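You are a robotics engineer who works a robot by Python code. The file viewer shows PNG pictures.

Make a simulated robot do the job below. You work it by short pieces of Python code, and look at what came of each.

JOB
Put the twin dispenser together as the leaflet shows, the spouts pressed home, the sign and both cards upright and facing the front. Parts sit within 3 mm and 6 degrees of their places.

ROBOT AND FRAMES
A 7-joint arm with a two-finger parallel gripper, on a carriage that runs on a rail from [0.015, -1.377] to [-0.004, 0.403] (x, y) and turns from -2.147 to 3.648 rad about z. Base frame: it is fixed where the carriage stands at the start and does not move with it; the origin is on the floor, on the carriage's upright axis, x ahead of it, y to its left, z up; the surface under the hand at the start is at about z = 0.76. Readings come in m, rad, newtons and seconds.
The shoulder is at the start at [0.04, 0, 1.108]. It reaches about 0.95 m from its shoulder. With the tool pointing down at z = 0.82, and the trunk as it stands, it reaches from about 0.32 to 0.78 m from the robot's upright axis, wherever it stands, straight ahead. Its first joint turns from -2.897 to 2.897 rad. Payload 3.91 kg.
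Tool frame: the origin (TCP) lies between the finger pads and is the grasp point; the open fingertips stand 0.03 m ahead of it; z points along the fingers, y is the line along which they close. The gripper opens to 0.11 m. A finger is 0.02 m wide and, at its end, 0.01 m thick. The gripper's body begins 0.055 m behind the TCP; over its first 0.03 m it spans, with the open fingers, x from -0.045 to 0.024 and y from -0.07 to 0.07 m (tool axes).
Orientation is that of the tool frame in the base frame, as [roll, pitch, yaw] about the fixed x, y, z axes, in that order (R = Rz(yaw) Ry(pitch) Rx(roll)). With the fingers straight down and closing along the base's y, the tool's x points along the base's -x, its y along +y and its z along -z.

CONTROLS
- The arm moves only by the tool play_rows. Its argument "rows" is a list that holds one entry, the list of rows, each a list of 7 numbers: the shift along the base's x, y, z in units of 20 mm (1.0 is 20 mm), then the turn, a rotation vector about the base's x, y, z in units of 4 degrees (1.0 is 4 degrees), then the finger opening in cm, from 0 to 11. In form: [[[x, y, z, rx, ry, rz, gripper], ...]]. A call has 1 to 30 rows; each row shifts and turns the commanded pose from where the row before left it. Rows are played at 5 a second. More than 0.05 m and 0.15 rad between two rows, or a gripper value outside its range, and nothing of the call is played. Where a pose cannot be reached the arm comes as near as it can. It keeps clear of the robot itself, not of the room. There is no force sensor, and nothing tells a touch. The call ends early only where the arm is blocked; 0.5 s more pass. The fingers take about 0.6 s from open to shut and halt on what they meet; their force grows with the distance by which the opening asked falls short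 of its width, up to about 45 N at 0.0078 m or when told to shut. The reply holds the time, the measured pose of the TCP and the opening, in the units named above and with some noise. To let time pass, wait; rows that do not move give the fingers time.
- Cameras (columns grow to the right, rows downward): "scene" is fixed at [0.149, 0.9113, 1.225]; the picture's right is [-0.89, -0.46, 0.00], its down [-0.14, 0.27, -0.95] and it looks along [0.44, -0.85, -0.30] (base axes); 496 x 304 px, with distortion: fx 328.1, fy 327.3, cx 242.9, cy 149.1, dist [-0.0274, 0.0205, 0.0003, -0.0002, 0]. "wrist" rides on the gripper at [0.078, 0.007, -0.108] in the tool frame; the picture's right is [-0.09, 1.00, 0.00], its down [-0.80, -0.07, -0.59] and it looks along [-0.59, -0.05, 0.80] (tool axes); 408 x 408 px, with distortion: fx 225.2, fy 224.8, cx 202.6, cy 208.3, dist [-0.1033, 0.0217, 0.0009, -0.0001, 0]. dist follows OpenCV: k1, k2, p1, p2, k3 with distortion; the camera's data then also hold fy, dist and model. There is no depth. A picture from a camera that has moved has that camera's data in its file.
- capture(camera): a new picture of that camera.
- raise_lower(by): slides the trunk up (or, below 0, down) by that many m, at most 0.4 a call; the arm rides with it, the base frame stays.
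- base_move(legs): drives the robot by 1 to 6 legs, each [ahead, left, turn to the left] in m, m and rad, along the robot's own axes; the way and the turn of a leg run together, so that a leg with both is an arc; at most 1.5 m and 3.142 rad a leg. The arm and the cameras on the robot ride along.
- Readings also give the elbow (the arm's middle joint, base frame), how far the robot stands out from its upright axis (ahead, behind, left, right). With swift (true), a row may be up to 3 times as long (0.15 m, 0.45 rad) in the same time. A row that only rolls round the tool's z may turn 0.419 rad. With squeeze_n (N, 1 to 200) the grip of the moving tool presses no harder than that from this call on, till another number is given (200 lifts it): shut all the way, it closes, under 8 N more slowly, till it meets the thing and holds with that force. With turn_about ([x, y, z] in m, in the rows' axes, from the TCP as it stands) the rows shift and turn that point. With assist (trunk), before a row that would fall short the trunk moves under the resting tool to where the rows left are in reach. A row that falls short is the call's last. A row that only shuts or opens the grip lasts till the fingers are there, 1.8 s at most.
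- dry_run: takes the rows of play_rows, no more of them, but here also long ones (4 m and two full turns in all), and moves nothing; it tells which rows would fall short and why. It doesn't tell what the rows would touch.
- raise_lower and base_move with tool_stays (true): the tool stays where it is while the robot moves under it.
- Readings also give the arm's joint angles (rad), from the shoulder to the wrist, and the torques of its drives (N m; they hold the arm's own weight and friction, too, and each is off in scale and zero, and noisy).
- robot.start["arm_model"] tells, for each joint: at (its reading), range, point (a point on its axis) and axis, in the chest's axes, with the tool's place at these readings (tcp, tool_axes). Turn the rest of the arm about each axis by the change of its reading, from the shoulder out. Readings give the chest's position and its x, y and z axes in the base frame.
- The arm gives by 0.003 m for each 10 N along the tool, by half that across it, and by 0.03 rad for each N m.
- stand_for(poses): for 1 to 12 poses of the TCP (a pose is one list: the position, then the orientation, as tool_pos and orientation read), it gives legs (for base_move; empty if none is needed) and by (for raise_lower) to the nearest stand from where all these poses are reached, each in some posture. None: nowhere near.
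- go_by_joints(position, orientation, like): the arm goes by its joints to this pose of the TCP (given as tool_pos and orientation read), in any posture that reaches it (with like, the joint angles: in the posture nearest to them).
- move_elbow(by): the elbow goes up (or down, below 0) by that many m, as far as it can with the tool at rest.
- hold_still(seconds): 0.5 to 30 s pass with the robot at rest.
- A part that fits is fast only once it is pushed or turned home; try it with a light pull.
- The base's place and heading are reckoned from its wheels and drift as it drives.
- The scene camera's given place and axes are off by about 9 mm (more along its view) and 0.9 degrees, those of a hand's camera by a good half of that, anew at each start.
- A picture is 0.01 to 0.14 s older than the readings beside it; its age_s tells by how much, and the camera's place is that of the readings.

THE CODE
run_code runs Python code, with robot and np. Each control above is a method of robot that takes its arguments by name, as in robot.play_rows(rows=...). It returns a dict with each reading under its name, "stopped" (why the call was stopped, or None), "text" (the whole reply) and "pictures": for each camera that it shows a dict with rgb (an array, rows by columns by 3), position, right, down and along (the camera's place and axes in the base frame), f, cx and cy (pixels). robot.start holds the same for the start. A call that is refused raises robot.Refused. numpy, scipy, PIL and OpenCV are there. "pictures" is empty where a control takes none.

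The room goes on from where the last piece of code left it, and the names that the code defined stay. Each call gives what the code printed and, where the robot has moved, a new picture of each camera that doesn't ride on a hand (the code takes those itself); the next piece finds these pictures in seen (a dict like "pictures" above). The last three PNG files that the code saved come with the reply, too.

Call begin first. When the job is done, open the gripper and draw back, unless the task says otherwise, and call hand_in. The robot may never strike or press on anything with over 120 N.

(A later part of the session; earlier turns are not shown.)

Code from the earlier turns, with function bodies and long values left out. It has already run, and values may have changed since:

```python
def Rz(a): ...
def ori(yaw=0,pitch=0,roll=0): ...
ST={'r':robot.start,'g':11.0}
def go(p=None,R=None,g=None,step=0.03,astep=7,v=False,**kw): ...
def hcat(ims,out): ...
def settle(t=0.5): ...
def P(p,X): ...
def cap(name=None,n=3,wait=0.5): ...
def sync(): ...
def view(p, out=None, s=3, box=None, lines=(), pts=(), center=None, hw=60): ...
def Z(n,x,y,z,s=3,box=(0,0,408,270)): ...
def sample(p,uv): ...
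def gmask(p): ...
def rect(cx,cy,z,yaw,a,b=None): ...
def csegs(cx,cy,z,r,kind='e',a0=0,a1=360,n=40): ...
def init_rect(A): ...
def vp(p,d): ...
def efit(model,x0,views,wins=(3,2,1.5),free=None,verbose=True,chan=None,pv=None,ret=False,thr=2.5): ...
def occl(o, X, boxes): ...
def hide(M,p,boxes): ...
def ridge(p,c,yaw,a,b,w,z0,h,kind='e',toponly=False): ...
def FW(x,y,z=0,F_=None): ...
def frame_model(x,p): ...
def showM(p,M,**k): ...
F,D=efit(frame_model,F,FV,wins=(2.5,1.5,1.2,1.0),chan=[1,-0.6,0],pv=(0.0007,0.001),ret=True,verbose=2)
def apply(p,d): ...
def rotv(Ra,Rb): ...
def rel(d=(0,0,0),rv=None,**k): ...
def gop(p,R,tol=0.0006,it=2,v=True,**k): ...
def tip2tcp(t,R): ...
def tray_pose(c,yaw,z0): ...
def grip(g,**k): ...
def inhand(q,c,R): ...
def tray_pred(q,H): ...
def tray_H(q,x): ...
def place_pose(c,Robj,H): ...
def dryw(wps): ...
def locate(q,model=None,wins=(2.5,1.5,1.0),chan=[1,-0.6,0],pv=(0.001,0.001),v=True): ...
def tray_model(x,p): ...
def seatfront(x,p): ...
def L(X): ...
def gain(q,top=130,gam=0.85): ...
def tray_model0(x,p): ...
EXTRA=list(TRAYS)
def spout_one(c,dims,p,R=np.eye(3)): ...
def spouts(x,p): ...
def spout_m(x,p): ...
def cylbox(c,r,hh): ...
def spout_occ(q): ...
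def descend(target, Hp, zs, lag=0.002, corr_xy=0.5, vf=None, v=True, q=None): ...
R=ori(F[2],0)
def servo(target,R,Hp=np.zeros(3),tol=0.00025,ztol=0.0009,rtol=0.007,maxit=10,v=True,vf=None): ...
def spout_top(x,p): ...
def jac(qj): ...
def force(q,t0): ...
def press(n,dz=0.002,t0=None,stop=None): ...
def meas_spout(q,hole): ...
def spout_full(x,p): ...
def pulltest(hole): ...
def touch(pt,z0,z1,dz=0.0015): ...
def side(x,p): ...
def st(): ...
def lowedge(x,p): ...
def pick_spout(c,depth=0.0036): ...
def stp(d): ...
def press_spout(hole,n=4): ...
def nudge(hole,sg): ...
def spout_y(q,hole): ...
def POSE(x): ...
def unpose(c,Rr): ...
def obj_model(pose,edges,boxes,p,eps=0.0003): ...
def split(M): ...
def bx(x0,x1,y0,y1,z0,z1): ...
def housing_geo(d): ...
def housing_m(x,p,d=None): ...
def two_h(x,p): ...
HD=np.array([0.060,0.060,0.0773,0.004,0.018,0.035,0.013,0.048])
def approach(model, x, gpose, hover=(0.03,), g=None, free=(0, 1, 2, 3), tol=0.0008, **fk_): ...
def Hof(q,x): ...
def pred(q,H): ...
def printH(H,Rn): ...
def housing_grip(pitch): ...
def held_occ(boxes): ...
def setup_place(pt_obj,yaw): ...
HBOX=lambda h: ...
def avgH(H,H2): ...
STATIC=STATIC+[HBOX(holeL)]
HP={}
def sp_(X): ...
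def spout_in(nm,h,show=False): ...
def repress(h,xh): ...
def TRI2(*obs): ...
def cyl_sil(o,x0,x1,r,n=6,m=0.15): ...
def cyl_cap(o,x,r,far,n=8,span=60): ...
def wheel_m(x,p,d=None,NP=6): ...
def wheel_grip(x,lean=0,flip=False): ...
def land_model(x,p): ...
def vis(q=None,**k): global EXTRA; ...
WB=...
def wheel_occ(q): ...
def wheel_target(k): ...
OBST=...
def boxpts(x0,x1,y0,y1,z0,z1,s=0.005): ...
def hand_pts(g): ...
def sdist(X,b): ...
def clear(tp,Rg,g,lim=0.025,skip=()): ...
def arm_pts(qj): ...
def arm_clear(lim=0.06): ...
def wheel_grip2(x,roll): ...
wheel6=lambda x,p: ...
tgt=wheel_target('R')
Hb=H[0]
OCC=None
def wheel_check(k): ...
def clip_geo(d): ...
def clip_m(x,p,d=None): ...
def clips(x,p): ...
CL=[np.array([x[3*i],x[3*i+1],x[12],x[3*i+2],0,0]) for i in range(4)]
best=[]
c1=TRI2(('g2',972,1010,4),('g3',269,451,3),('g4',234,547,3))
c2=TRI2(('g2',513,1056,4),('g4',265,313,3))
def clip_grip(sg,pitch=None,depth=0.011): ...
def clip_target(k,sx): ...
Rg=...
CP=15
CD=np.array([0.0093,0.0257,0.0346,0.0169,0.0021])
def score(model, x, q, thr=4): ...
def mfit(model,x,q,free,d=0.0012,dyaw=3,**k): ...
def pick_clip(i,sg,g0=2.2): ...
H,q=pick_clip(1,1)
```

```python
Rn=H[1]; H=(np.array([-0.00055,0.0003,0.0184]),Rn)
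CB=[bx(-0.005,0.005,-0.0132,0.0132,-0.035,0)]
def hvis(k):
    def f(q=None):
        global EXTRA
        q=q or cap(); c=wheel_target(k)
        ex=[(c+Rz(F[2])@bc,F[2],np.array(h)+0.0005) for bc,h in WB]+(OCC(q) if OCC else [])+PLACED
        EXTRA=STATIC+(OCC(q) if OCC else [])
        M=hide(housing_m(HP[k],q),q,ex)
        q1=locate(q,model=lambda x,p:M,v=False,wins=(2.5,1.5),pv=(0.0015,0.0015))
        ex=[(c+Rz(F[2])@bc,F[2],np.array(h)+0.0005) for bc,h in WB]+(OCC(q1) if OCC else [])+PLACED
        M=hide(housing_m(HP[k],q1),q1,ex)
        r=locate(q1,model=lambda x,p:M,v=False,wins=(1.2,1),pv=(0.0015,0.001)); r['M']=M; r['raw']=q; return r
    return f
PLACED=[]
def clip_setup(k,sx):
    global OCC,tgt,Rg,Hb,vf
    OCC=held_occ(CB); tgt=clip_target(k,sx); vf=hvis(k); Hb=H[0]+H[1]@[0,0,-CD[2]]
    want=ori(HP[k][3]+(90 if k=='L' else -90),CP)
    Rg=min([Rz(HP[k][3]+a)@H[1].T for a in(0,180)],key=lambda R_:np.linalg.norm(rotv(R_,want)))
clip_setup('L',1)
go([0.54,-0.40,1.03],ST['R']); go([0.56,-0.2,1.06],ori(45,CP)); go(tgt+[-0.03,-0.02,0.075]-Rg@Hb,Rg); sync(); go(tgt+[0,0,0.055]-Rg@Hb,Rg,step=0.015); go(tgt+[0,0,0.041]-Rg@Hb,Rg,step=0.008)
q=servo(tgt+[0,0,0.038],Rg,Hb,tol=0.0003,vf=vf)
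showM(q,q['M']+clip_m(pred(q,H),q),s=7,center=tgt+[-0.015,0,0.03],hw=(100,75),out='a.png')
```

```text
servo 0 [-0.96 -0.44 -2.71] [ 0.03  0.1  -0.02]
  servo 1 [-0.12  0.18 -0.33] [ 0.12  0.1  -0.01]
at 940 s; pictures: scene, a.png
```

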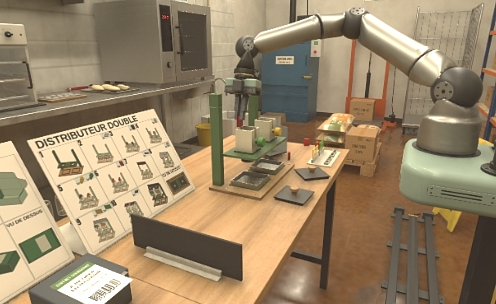

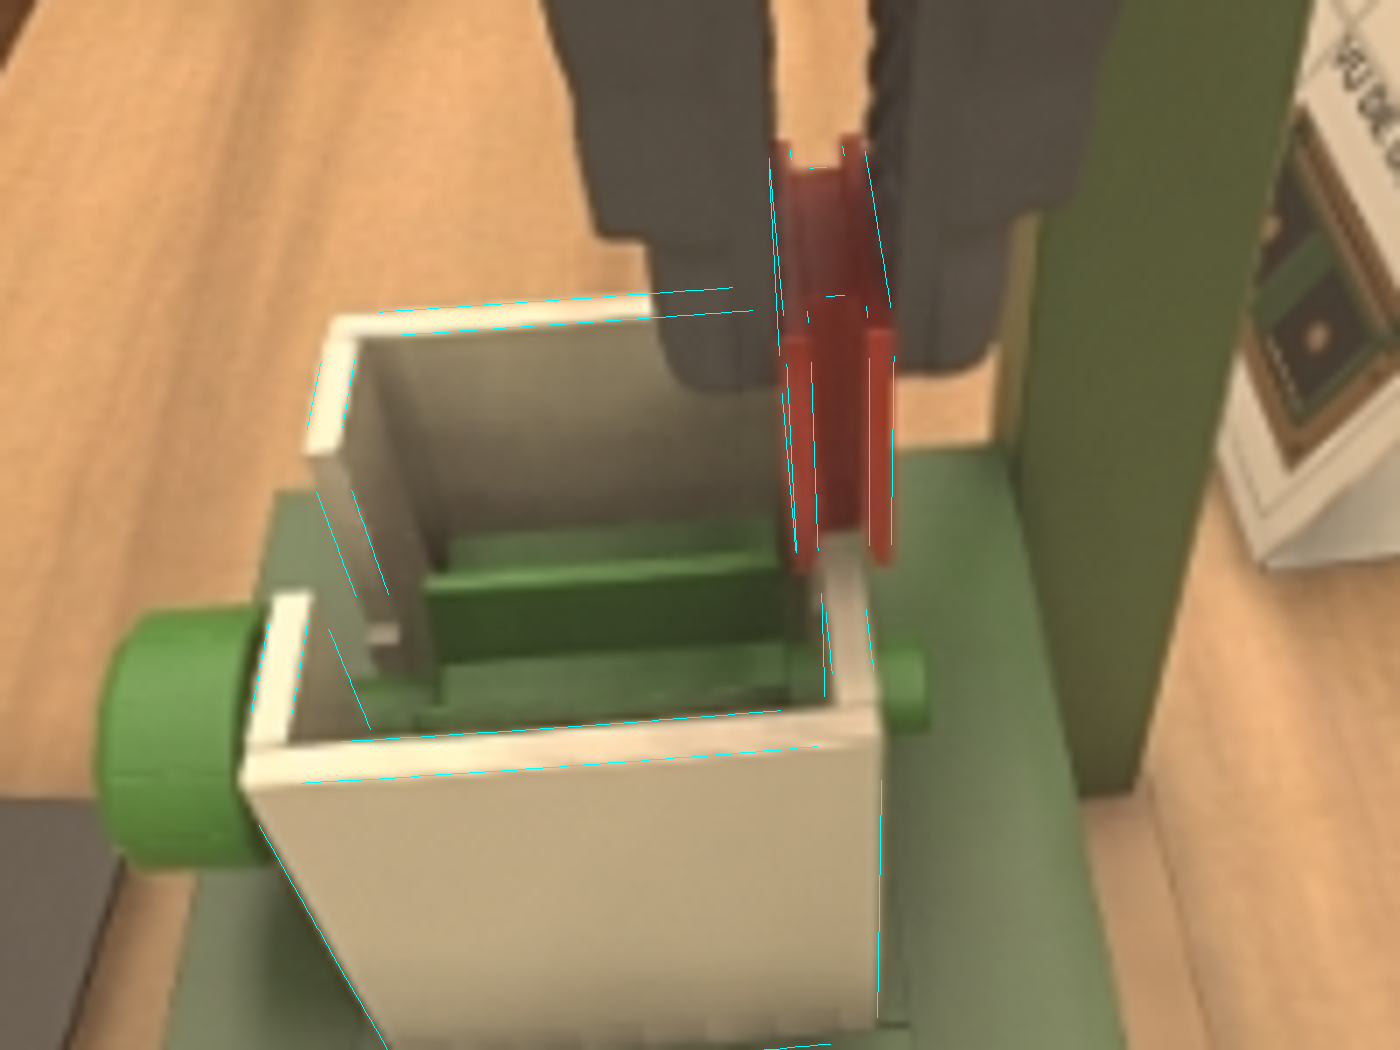

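```python
ok,q=descend(tgt,Hb,tgt[2]+np.array([0.0365,0.035,0.0335,0.032,0.030]),q=q,lag=0.0018,vf=vf); print(ok)
view(q,'a.png',s=12,center=tgt+[0,0,0.035],hw=(45,45))
```

```text
down to 0.9641 at [ 0.11  0.03 36.69] lag 0.2 rot [-0.04 -0.19  0.09] tq [  1.84 -22.45  -6.35]
  down to 0.9626 at [ 0.09  0.01 35.71] lag 0.7 rot [-0.02 -0.19  0.06] tq [  1.38 -22.24  -6.04]
  down to 0.9611 at [ 0.09 -0.03 33.61] lag 0.1 rot [-0.08 -0.11  0.05] tq [  1.37 -22.39  -6.06]
  down to 0.9596 at [ 0.54  0.61 31.36] lag -0.6 rot [-0.08 -0.03  0.04] tq [  1.7  -22.99  -6.37]
  down to 0.9576 at [ 0.53  0.54 29.39] lag -0.6 rot [-0.06 -0.13  0.02] tq [  1.31 -22.75  -5.89]
True
at 945 s; pictures: scene, a.png
```

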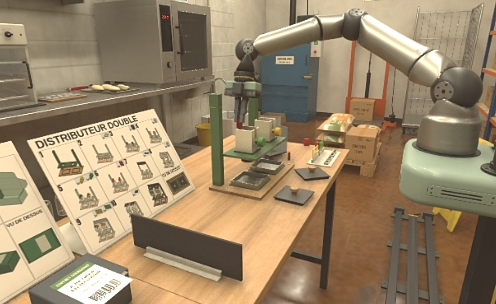

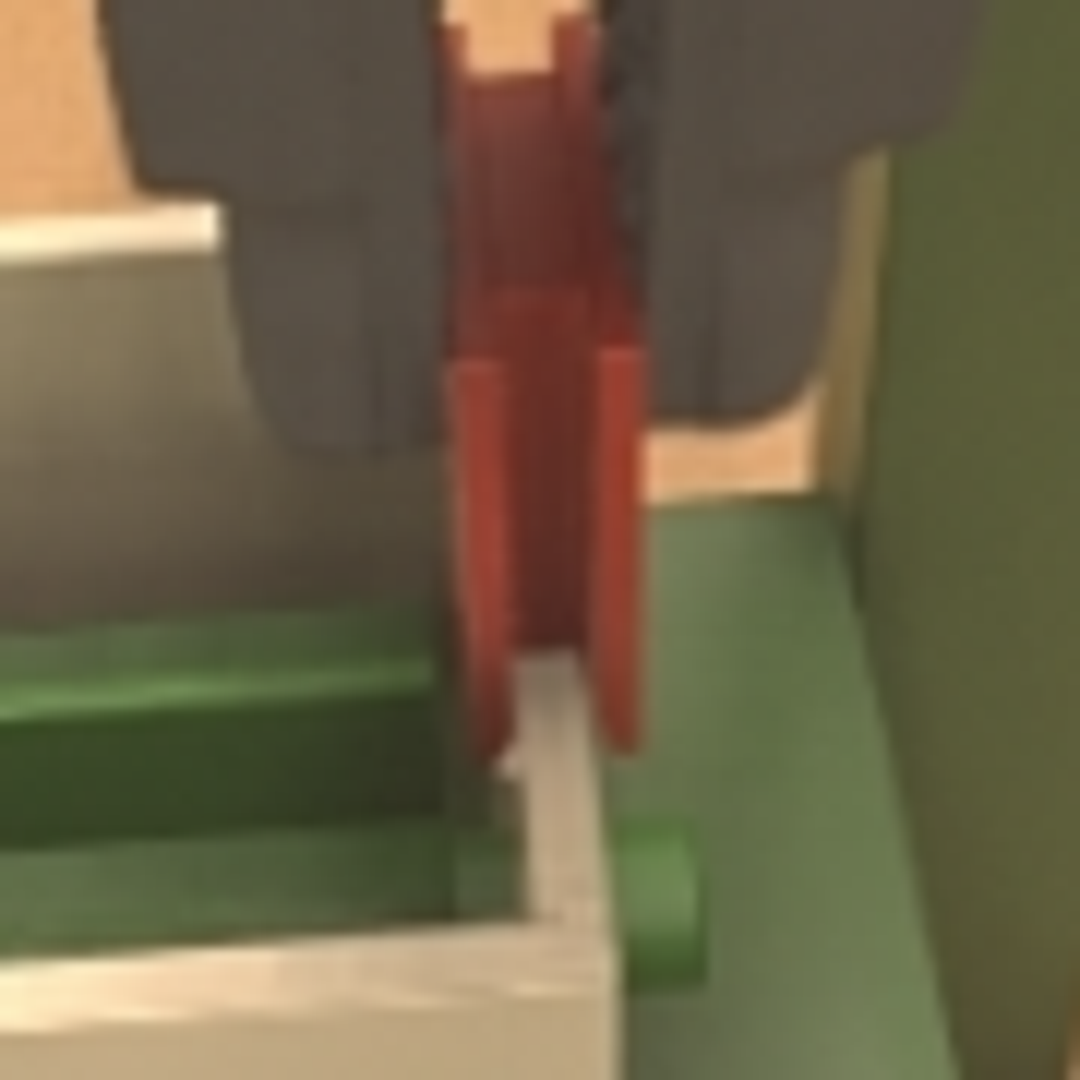

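```python
def clip_finish(k,sx,q):
    ok,q=descend(tgt,Hb,tgt[2]+np.array([0.026,0.021,0.016,0.011,0.006,0.003,0.001,-0.0008]),q=q,lag=0.0022,vf=vf); print(ok)
    z=(q['tp']+q['tR']@Hb-tgt)[2]
    if z>0.0015: return False,q
    global OCC
    rel([0,0,0.0005]); grip(1.7); rel([0,0,0.03],step=0.01); OCC=None
    PLACED.append((tgt+[0,0,0.0175],F[2],[0.0052,0.0135,0.018])); STATIC.append(PLACED[-1]); grip(4.5)
    q=vf(cap(n=5)); c,Rr=POSE(HP[k]); hb=[(c+Rr@bc,HP[k][3],np.array(hh)+0.0003) for bc,hh in housing_geo(HD)[1]]
    m=lambda x,p:hide(clip_m(x,p),p,hb); x0=[*(tgt+[0,0,CD[2]]),HP[k][3],0,0]
    x=efit(m,x0,[q],free=[0,2],wins=(1.5,1),thr=4); print('clip top rel',np.round((x[:3]-x0[:3])*1000,2))
    showM(q,m(x0,q),s=9,center=tgt+[-sx*0.02,0,0.025],hw=(65,50),out='a.png'); return True,q
ok,q=clip_finish('L',1,q)
```

```text
down to 0.9536 at [ 0.54  0.53 25.62] lag -0.4 rot [-0.09 -0.15  0.06] tq [  1.7  -22.53  -6.11]
  down to 0.9486 at [-0.11 -0.11 21.08] lag 0.1 rot [-0.06 -0.1   0.02] tq [  1.74 -22.61  -5.98]
  down to 0.9436 at [-0.08 -0.14 15.96] lag -0.0 rot [-0.06 -0.14  0.07] tq [  1.53 -22.9   -6.1 ]
  down to 0.9386 at [ 0.03 -0.53 11.01] lag 0.0 rot [-0.07 -0.15  0.06] tq [  1.83 -22.89  -6.01]
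  down to 0.9336 at [ 0.1  -0.41  6.23] lag 0.2 rot [-0.16 -0.15  0.05] tq [  1.54 -23.19  -6.5 ]
  down to 0.9306 at [ 0.11 -0.42  3.25] lag 0.2 rot [-0.12 -0.12  0.07] tq [  1.87 -22.7   -5.98]
  down to 0.9286 at [ 0.03 -0.57  0.75] lag -0.3 rot [-0.16 -0.14  0.07] tq [  1.3  -22.77  -5.98]
  down to 0.9268 at [0.65 0.01 0.42] lag 1.2 rot [-0.01 -0.07  0.05] tq [  1.2  -21.92  -5.44]
True
fit [ 0.6392 -0.016   0.9626  0.916   0.      0.    ] n 50 med px 0.21 
clip top rel [0.52 0.   0.42]
at 958 s; pictures: scene, a.png
```

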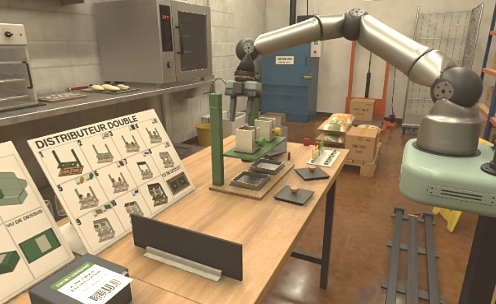

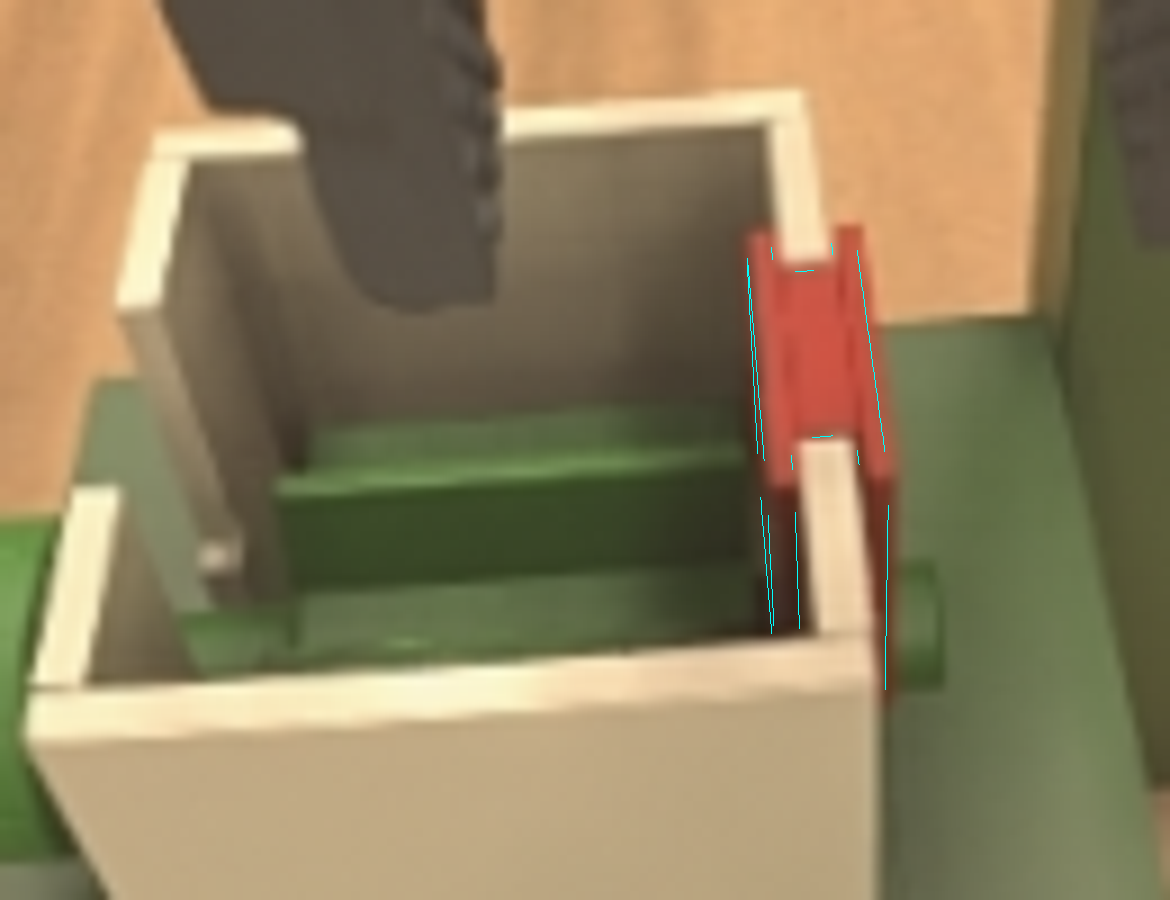

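```python
def fetch_clip(i,sg):
    global H
    go([0.57,ST['p'][1]-(0.02 if ST['p'][1]>-0.1 else -0.02),1.05],ST['R'],g=2.2); go([0.53,-0.3,1.06],ori(0,CP))
    H,q=pick_clip(i,sg); x=efit(clip_m,pred(q,H),[q],free=[0,1,2],thr=3,wins=(1.5,1),verbose=False); H2=Hof(q,x)
    H=(np.array([(H[0][0]+H2[0][0])/2,(H2[0][1]+0.0003)/2,(H[0][2]+H2[0][2])/2]),H[1]); print(H[0])
def bring_clip(k,sx):
    clip_setup(k,sx); s=1 if k=='L' else -1
    go([ST['p'][0]-0.01,ST['p'][1],0.93],ST['R']); go([0.53,max(ST['p'][1],-0.42),1.05],ori(0,CP)); go([0.55,-0.2 if k=='L' else -0.14,1.06],ori(45*s,CP))
    go(tgt+[-0.03,-0.02*s,0.075]-Rg@Hb,Rg); sync(); go(tgt+[0,0,0.055]-Rg@Hb,Rg,step=0.015); go(tgt+[0,0,0.041]-Rg@Hb,Rg,step=0.008)
    q=servo(tgt+[0,0,0.0375],Rg,Hb,tol=0.0003,vf=vf)
    ok,q=descend(tgt,Hb,tgt[2]+np.array([0.036,0.0345,0.033,0.0315,0.030]),q=q,lag=0.0018,vf=vf); print(ok)
    showM(q,q['M']+clip_m(pred(q,H),q),s=7,center=tgt+[-0.015*sx,0,0.03],hw=(90,70),out='b.png'); return ok,q
fetch_clip(2,1)
ok,q=bring_clip('L',-1)
```

```text
clip [  0.5632  -0.5559   0.7946 -59.9302] e [ -0.8   1.2 -15.6] [0.2 0.1 0. ]
clip [  0.5629  -0.5563   0.7946 -59.9302] e [  0.5  -0.3 -17. ] [0.2 0.1 0.1]
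clip [  0.5637  -0.5563   0.7946 -59.9302] e [ 0.4  0.4 -1.3] [0.2 0.1 0.1]
clip [  0.5639  -0.5558   0.7946 -59.9302] e [-0.9 -0.3  0.8] [0.2 0.1 0.1]
clip [  0.5631  -0.5555   0.7946 -59.9302] e [ 0.1  0.2 -0.3] [0.2 0.1 0.1]
H [-0.93  1.01 19.72] rot [-0.21 -0.04 -0.01]
grip 0.0083
0.0082
fit [  0.5642  -0.5551   0.8241 -60.0439  -0.1809  -0.0662] n 35 med px 0.16 sd*1e3 [0.67 0.33 0.86]
H [-1.48  0.49 20.66] rot [-0. -0.  0.]
[-0.0012  0.0004  0.0202]
  servo 0 [-0.39 -0.42 -3.04] [0.42 0.26 0.16]
  servo 10 [-0.14  0.83  0.02] [-0.06  0.01  0.12]
  down to 0.9636 at [ 0.2  -0.82 35.8 ] lag -0.2 rot [-0.18 -0.15 -0.29] tq [  1.37 -19.62  -6.4 ]
  down to 0.9621 at [-0.37  0.04 34.84] lag 0.3 rot [-0.15 -0.17 -0.3 ] tq [  1.46 -19.49  -6.4 ]
  down to 0.9606 at [ 0.25  0.23 33.06] lag 0.1 rot [-0.15 -0.13 -0.19] tq [  1.44 -19.61  -6.51]
  down to 0.9591 at [ 0.28  0.4  30.85] lag -0.6 rot [-0.17 -0.18 -0.24] tq [  1.44 -19.49  -6.26]
  down to 0.9576 at [-0.38  0.11 30.46] lag 0.5 rot [-0.21 -0.1  -0.25] tq [  1.34 -19.24  -6.43]
True
at 1000 s; pictures: scene, a.png, b.png
```

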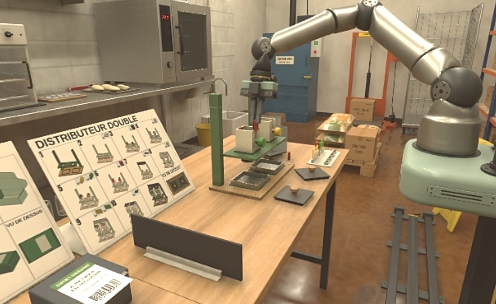

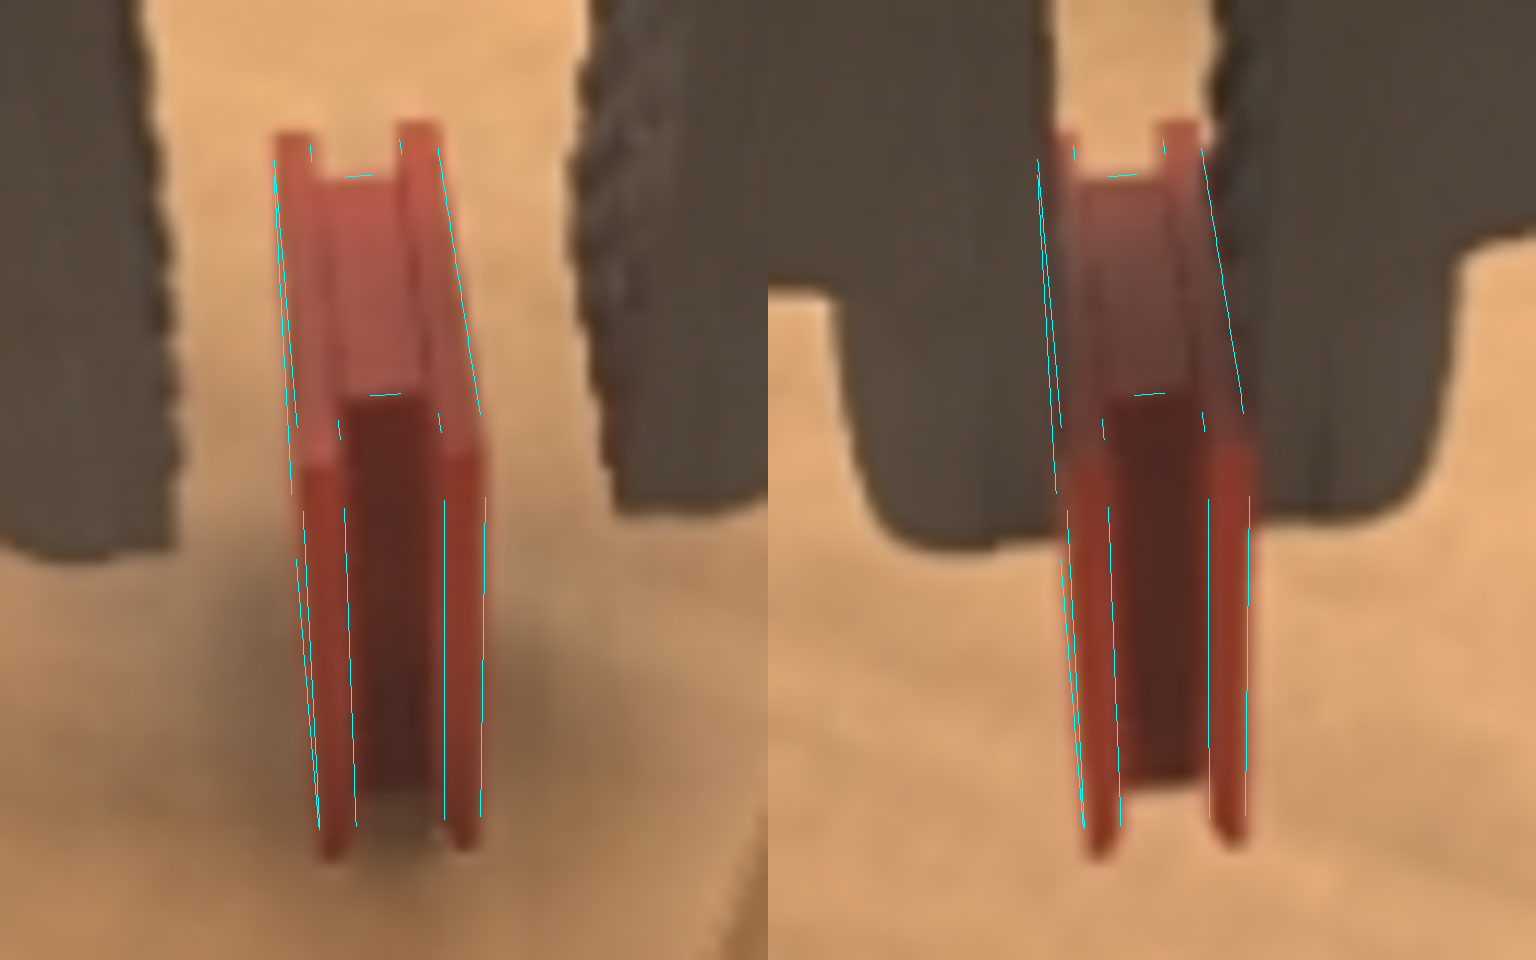

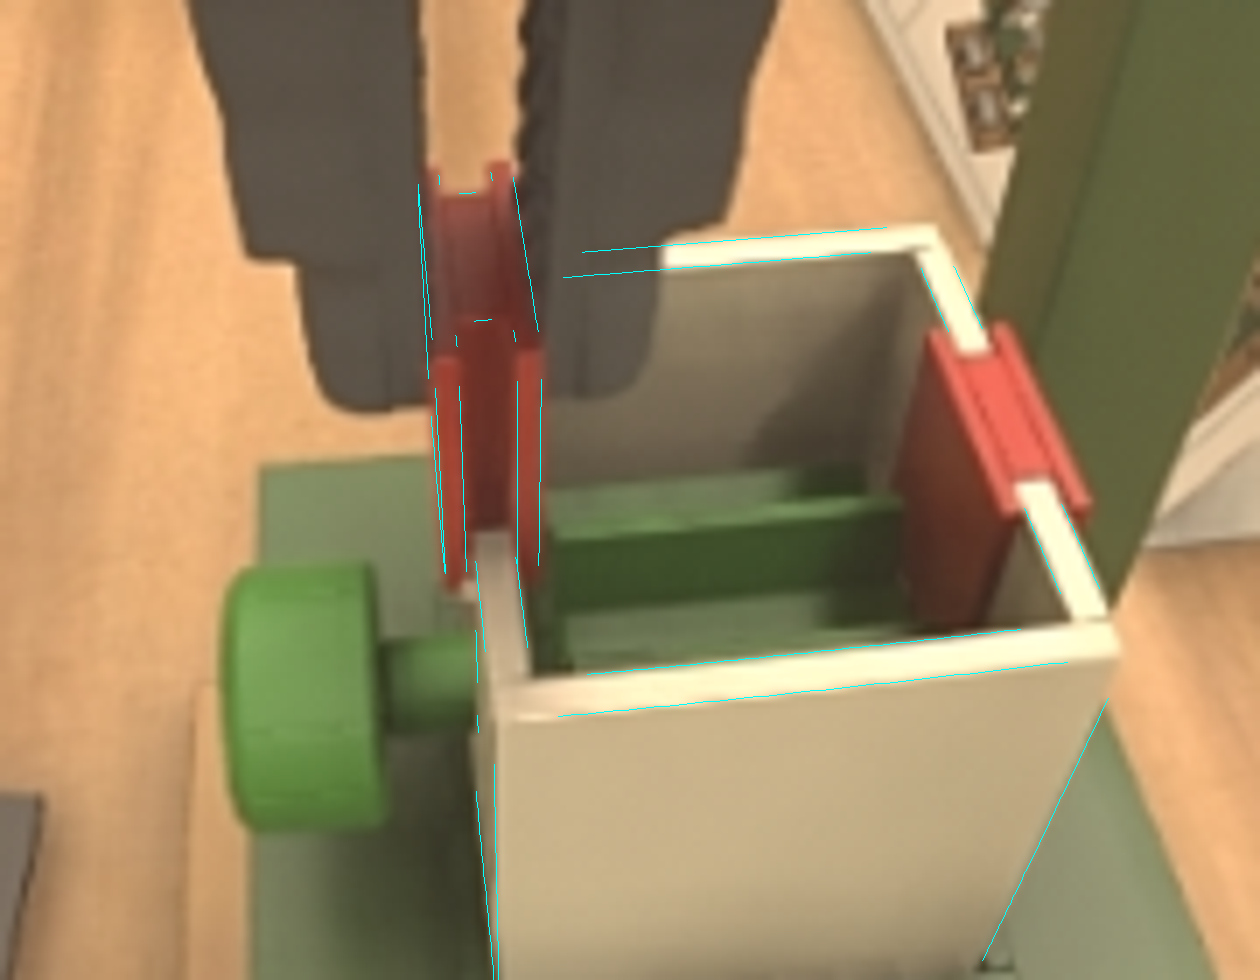

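```python
ok,q=clip_finish('L',-1,q)
print(ok)
import inspect
```

```text
down to 0.9536 at [-0.08 -0.19 25.56] lag -0.4 rot [-0.17 -0.14 -0.22] tq [  1.5  -20.02  -6.06]
  down to 0.9486 at [-0.06  0.06 20.82] lag -0.2 rot [-0.18 -0.13 -0.27] tq [  1.26 -20.48  -5.99]
  down to 0.9436 at [-0.06  0.07 15.92] lag -0.1 rot [-0.15 -0.11 -0.27] tq [  1.36 -20.    -6.24]
  down to 0.9386 at [-0.08  0.07 10.17] lag -0.8 rot [-0.14 -0.11 -0.28] tq [  1.57 -20.21  -6.11]
  down to 0.9336 at [0.04 0.06 6.23] lag 0.2 rot [-0.1  -0.1  -0.31] tq [  1.27 -20.35  -6.  ]
  down to 0.9306 at [0.03 0.05 3.14] lag 0.1 rot [-0.14 -0.1  -0.32] tq [  1.51 -20.35  -6.04]
  down to 0.9286 at [-0.19  0.61  0.62] lag -0.4 rot [-0.13 -0.15 -0.26] tq [  1.25 -20.31  -5.72]
  down to 0.9268 at [-0.04  0.29  0.17] lag 1.0 rot [-0.13 -0.16 -0.16] tq [  2.09 -18.68  -5.7 ]
True
fit [ 0.5825 -0.0169  0.963   0.916   0.      0.    ] n 60 med px 0.24 
clip top rel [-0.15  0.    0.82]
True
at 1013 s; pictures: scene, a.png
```

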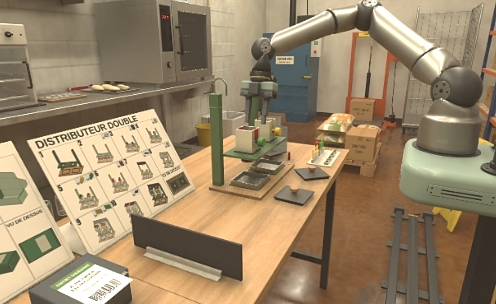

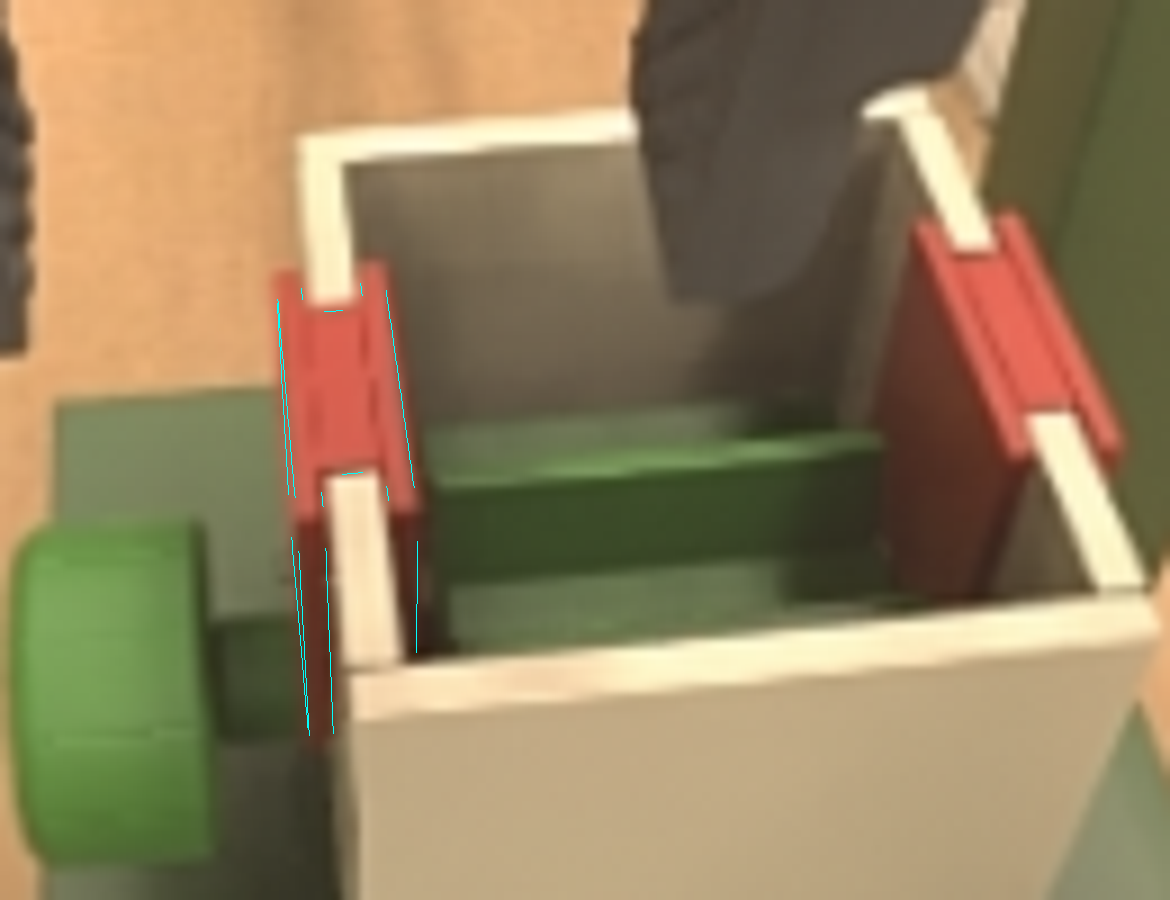

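```python
fetch_clip(3,1)
```

```text
clip [   0.5042   -0.5234    0.7955 -139.1753] e [  2.3  -0.7 -18.7] [ 0.1 -0.1  0.6]
clip [   0.504    -0.5227    0.7955 -139.1753] e [ -0.5   0.8 -17.3] [-0.4 -0.   0.2]
clip [   0.5039   -0.5227    0.7955 -139.1753] e [-0.3  0.5 -0.4] [-0.1  0.1 -0.1]
H [-0.13  0.81 19.61] rot [ 0.13 -0.03  0.11]
grip 0.0085
0.0085
fit [   0.504    -0.5235    0.8235 -139.0088    0.0752   -0.0303] n 32 med px 0.17 sd*1e3 [0.43 0.57 0.83]
H [-0.57  0.57 20.24] rot [-0. -0. -0.]
[-0.0004  0.0004  0.0199]
at 1031 s; pictures: scene, a.png
```

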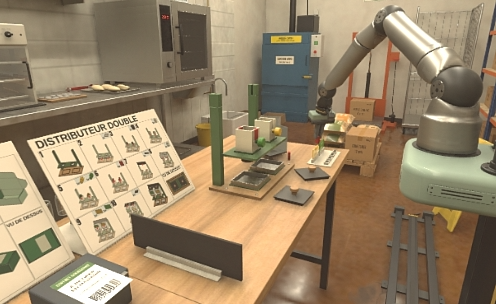

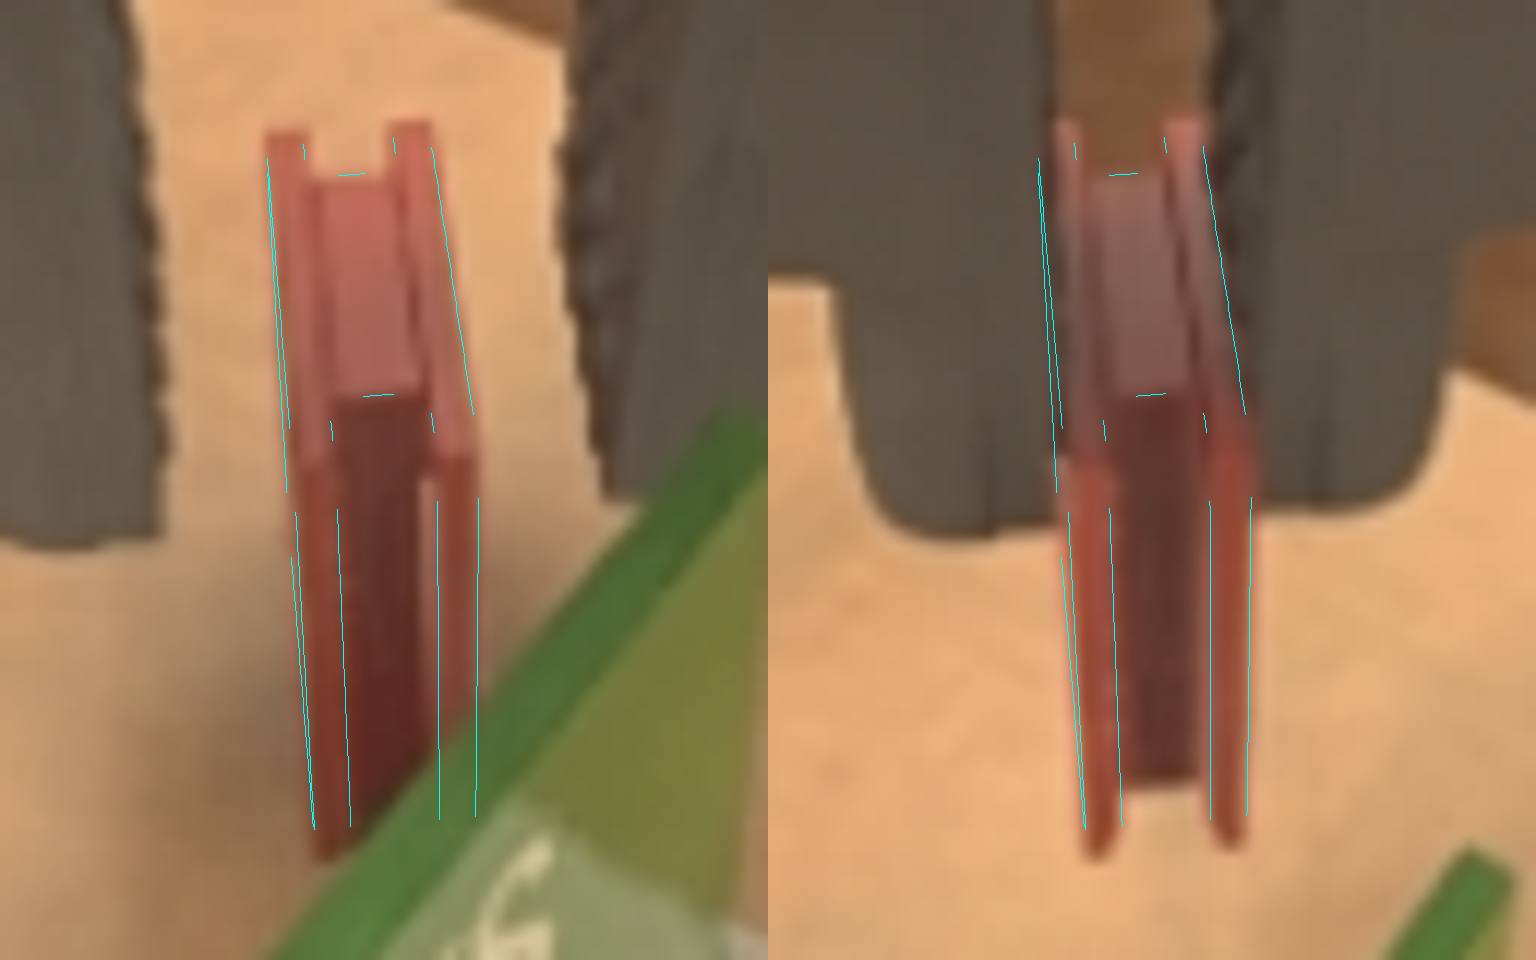

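```python
ok,q=bring_clip('R',1)
```

```text
servo 0 [ 0.17 -0.83 -2.34] [-0.16  0.01  0.27]
  servo 10 [0.25 0.55 0.25] [-0.13 -0.01 -0.2 ]
  down to 0.9636 at [ 0.22  0.9  36.45] lag 0.5 rot [ 0.36 -0.07 -0.21] tq [  1.44 -23.3   -8.39]
  down to 0.9621 at [-0.22  0.15 34.82] lag 0.3 rot [ 0.38 -0.01 -0.12] tq [  1.65 -22.96  -8.89]
  down to 0.9606 at [-0.15  0.26 33.95] lag 0.9 rot [ 0.33 -0.06 -0.13] tq [  1.47 -23.28  -8.68]
  down to 0.9591 at [-0.22  0.23 31.7 ] lag 0.2 rot [ 0.36 -0.07 -0.12] tq [  1.55 -23.35  -8.81]
  down to 0.9576 at [ 0.15 -0.18 29.81] lag -0.2 rot [ 0.4  -0.13 -0.07] tq [  1.24 -23.35  -8.65]
True
at 1055 s; pictures: scene, b.png
```

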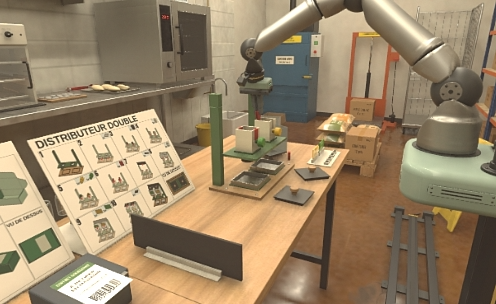

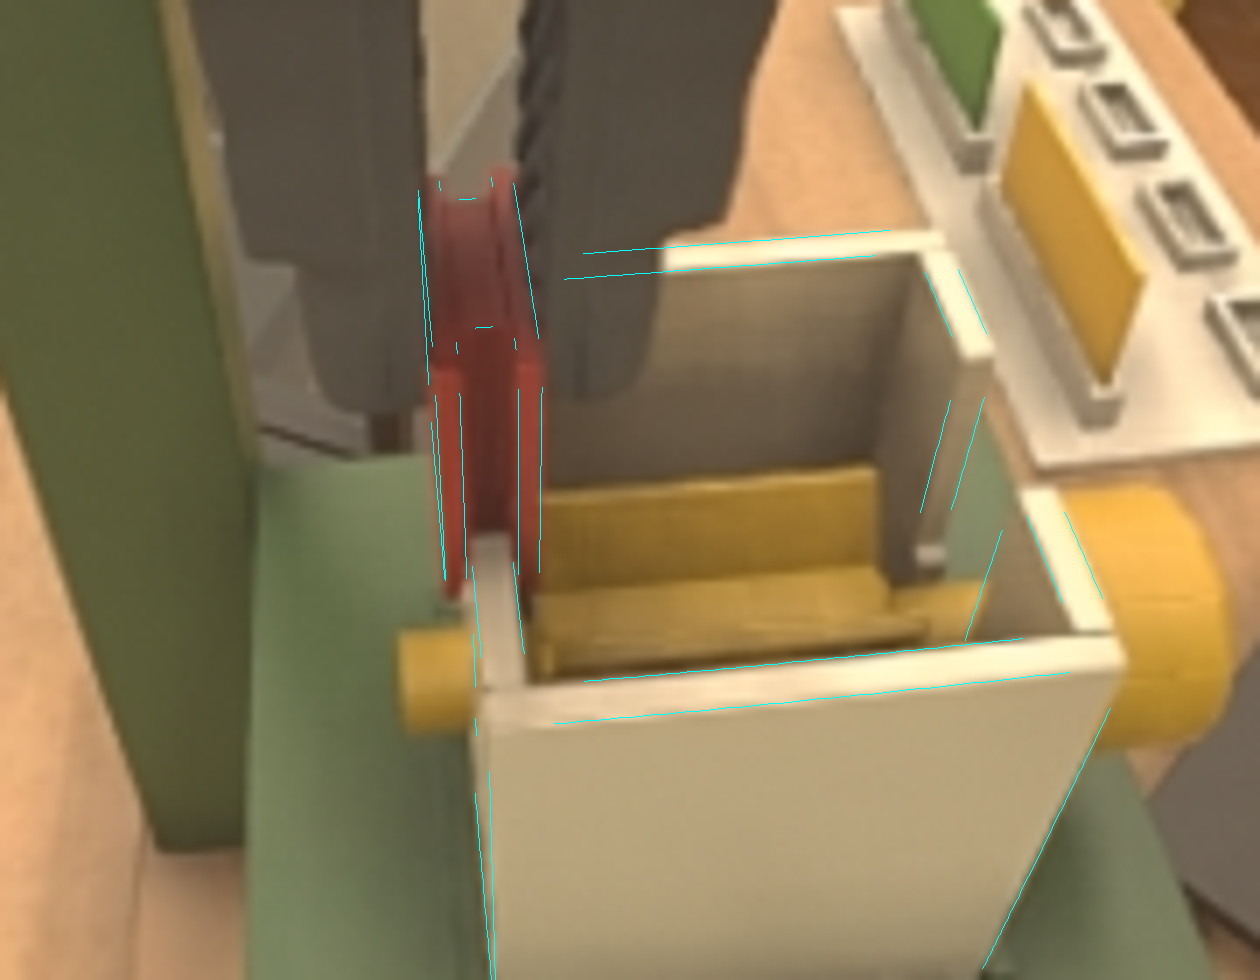

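```python
ok,q=clip_finish('R',1,q); print(ok)
print(OBST)
```

```text
down to 0.9536 at [ 0.14 -0.24 26.61] lag 0.6 rot [ 0.36 -0.02 -0.09] tq [  1.49 -23.43  -8.51]
  down to 0.9486 at [ 0.34  0.49 21.33] lag 0.3 rot [ 0.37 -0.04 -0.21] tq [  1.31 -23.32  -8.68]
  down to 0.9436 at [ 0.32  0.39 15.73] lag -0.3 rot [ 0.39 -0.05 -0.18] tq [  1.67 -23.78  -8.78]
  down to 0.9386 at [ 0.33 -0.15 10.92] lag -0.1 rot [ 0.41  0.04 -0.24] tq [  1.53 -23.67  -9.27]
  down to 0.9336 at [ 0.32 -0.1   6.05] lag 0.1 rot [ 0.39 -0.07 -0.2 ] tq [  1.14 -23.79  -8.65]
  down to 0.9306 at [-0.14  0.8   2.99] lag -0.0 rot [ 0.33 -0.11 -0.2 ] tq [  1.68 -23.5   -8.67]
  down to 0.9286 at [0.33 0.03 1.03] lag 0.0 rot [ 0.46 -0.13 -0.21] tq [  1.49 -23.89  -8.6 ]
  down to 0.9268 at [-0.34 -0.26  0.38] lag 1.2 rot [ 0.37 -0.17 -0.2 ] tq [  1.39 -21.71  -7.66]
True
fit [ 0.6401 -0.1656  0.9633  0.7258  0.      0.    ] n 57 med px 0.14 
clip top rel [-0.34  0.    1.12]
True
{'shelf': (array([ 0.6113, -0.091 ,  0.8809]), np.float64(0.7864316780831664), [0.0625, 0.14, 0.004]), 'base': (array([ 0.6198, -0.0909,  0.766 ]), np.float64(0.7864316780831664), [0.1, 0.17, 0.006]), 'table': ([0.65, 0, 0.74], 0, [0.3, 0.59, 0.02]), 'postR': (array([ 0.6917, -0.2299,  0.9248]), np.float64(0.7864316780831664), [0.017, 0.012, np.float64(0.1548286456822322)]), 'postL': (array([0.6879, 0.0501, 0.9248]), np.float64(0.7864316780831664), [0.017, 0.012, np.float64(0.1548286456822322)]), 'hL': (array([ 0.6108, -0.016 ,  0.9235]), np.float64(0.7864316780831664), [0.031, 0.031, np.float64(0.03965)]), 'hR': (array([ 0.6128, -0.166 ,  0.9235]), np.float64(0.7864316780831664), [0.031, 0.031, np.float64(0.03965)]), 'knobL': (array([ 0.5657, -0.0164,  0.9206]), np.float64(0.7864316780831664), [0.016, 0.016, 0.016]), 'hop1':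 ([0.6655, -0.36, 0.825], -25.5, [0.0495, 0.0495, 0.065]), 'hop2': ([0.743, -0.514, 0.825], 13.3, [0.05, 0.05, 0.065]), 'leaflet': ([0.83, 0.32, 0.9], 0, [0.085, 0.23, 0.14]), 'knobR': (array([ 0.5674, -0.1659,  0.9206]), np.float64(0.7864316780831664), [0.016, 0.016, 0.016]), 'cards': ([0.47, -0.415, 0.7895], 0, [0.003, 0.092, 0.03]), 'rack': ([0.44, -0.415, 0.768], 0, [0.047, 0.105, 0.009]), 'lid2': ([0.436, -0.2, 0.778], 45, [0.05, 0.05, 0.018]), 'clip0': (array([ 0.5714, -0.3306,  0.7779]), np.float64(-156.71693471337338), [0.005, 0.013, 0.0175])}
at 1069 s; pictures: scene, a.png
```

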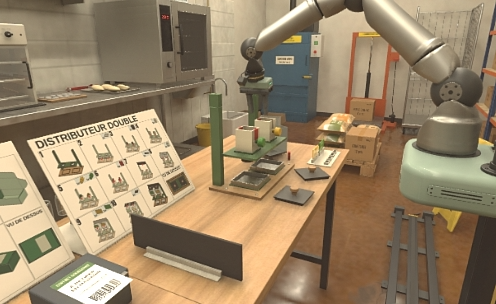

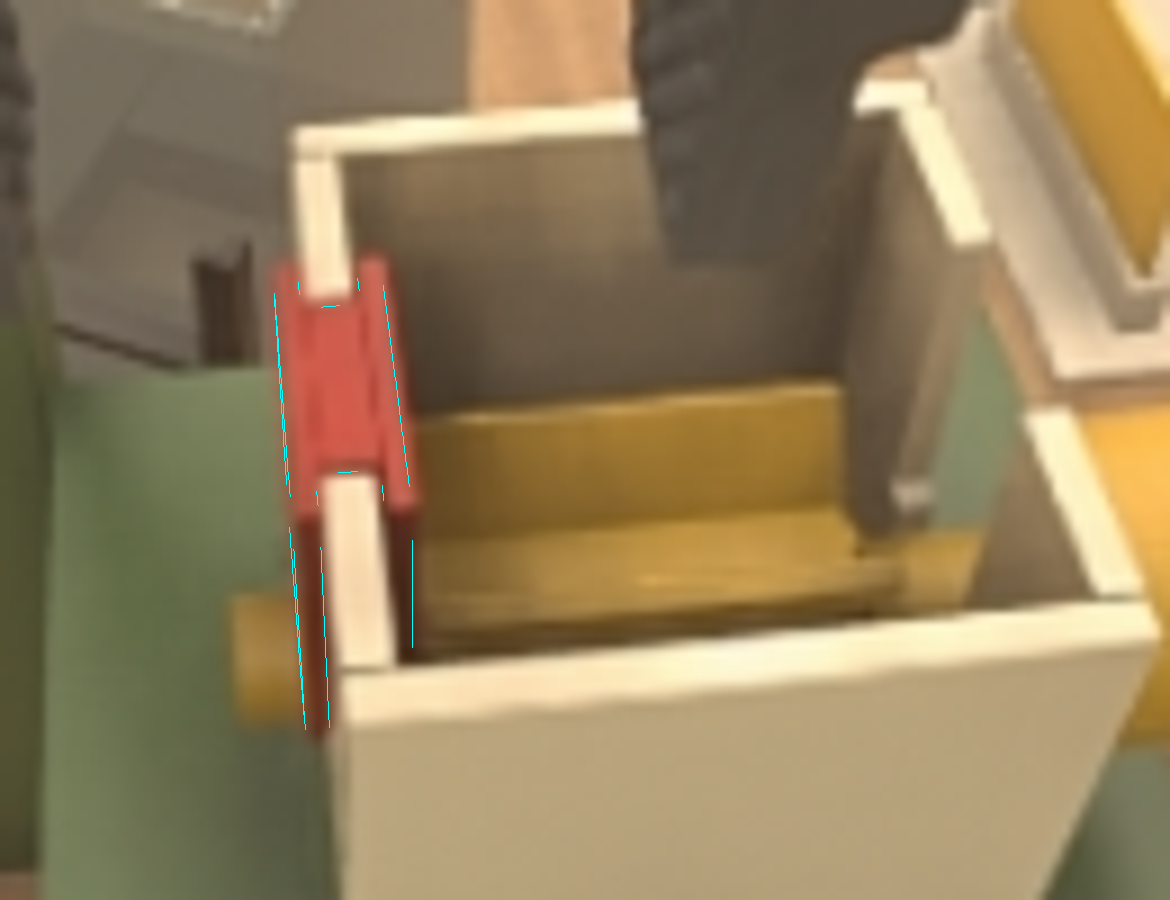

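```python
for pitch in (0,8,15,20):
  for sg in (1,-1):
    tp,Rg=clip_grip(sg,pitch,0.0105)(CL[0]); 
    res={}
    for h in (0,0.02,0.04,0.06,0.08,0.1,0.13,0.16,0.2):
        for d,n,k in clear(tp+[0,0,h],Rg,0.022,0.02,skip=['clip0','table']):
            if (n,k) not in res or d<res[(n,k)][0]: res[(n,k)]=(d,h)
    print(pitch,sg,res)
```

```text
0 1 {('body', 'hop1'): (-10, 0), ('box', 'hop1'): (1, 0), ('fing', 'hop1'): (17, 0)}
0 -1 {('body', 'hop1'): (-8, 0), ('fing', 'hop1'): (19, 0)}
8 1 {('body', 'hop1'): (-1, 0), ('box', 'hop1'): (10, 0), ('cam', 'shelf'): (17, 0)}
8 -1 {('body', 'hop1'): (-17, 0), ('fing', 'hop1'): (11, 0), ('cam', 'hop1'): (19, 0)}
15 1 {('cam', 'shelf'): (6, 0), ('body', 'hop1'): (7, 0), ('box', 'hop1'): (19, 0), ('cam', 'knobR'): (19, 0)}
15 -1 {('body', 'hop1'): (-25, 0), ('fing', 'hop1'): (3, 0), ('cam', 'hop1'): (20, 0)}
20 1 {('cam', 'shelf'): (0, 0), ('body', 'hop1'): (13, 0), ('cam', 'knobR'): (17, 0), ('body', 'shelf'): (20, 0)}
20 -1 {('body', 'hop1'): (-30, 0), ('fing', 'hop1'): (-2, 0), ('neck', 'hop1'): (15, 0)}
at 1069 s; pictures: none, as the robot has not moved
```

```python
fetch_clip(0,1)
```

```text
clip [   0.5727   -0.3295    0.7946 -156.557 ] e [  1.3   0.5 -18.9] [ 0.  -0.3  0.3]
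clip [   0.5723   -0.3301    0.7946 -156.557 ] e [  1.8   0.9 -17.6] [-0.2  0.1 -0.3]
clip [   0.5728   -0.3308    0.7946 -156.557 ] e [-1.2 -0.2  0. ] [-0.  -0.2  0.2]
clip [   0.5725   -0.3304    0.7946 -156.557 ] e [-0.5 -0.9  0.1] [ 0.3  0.2 -0.1]
clip [   0.5725   -0.3312    0.7946 -156.557 ] e [ 0.3 -0.5 -0.2] [-0.2  0.  -0.1]
H [-1.4   0.87 19.69] rot [ 0.1  -0.18  0.03]
grip 0.0085
0.0084
fit [   0.572    -0.3299    0.8245 -156.4963    0.0616   -0.2272] n 31 med px 0.09 sd*1e3 [0.25 0.67 0.83]
H [-1.18  0.35 19.54] rot [-0.  0. -0.]
[-0.0013  0.0003  0.0196]
at 1088 s; pictures: scene, a.png
```

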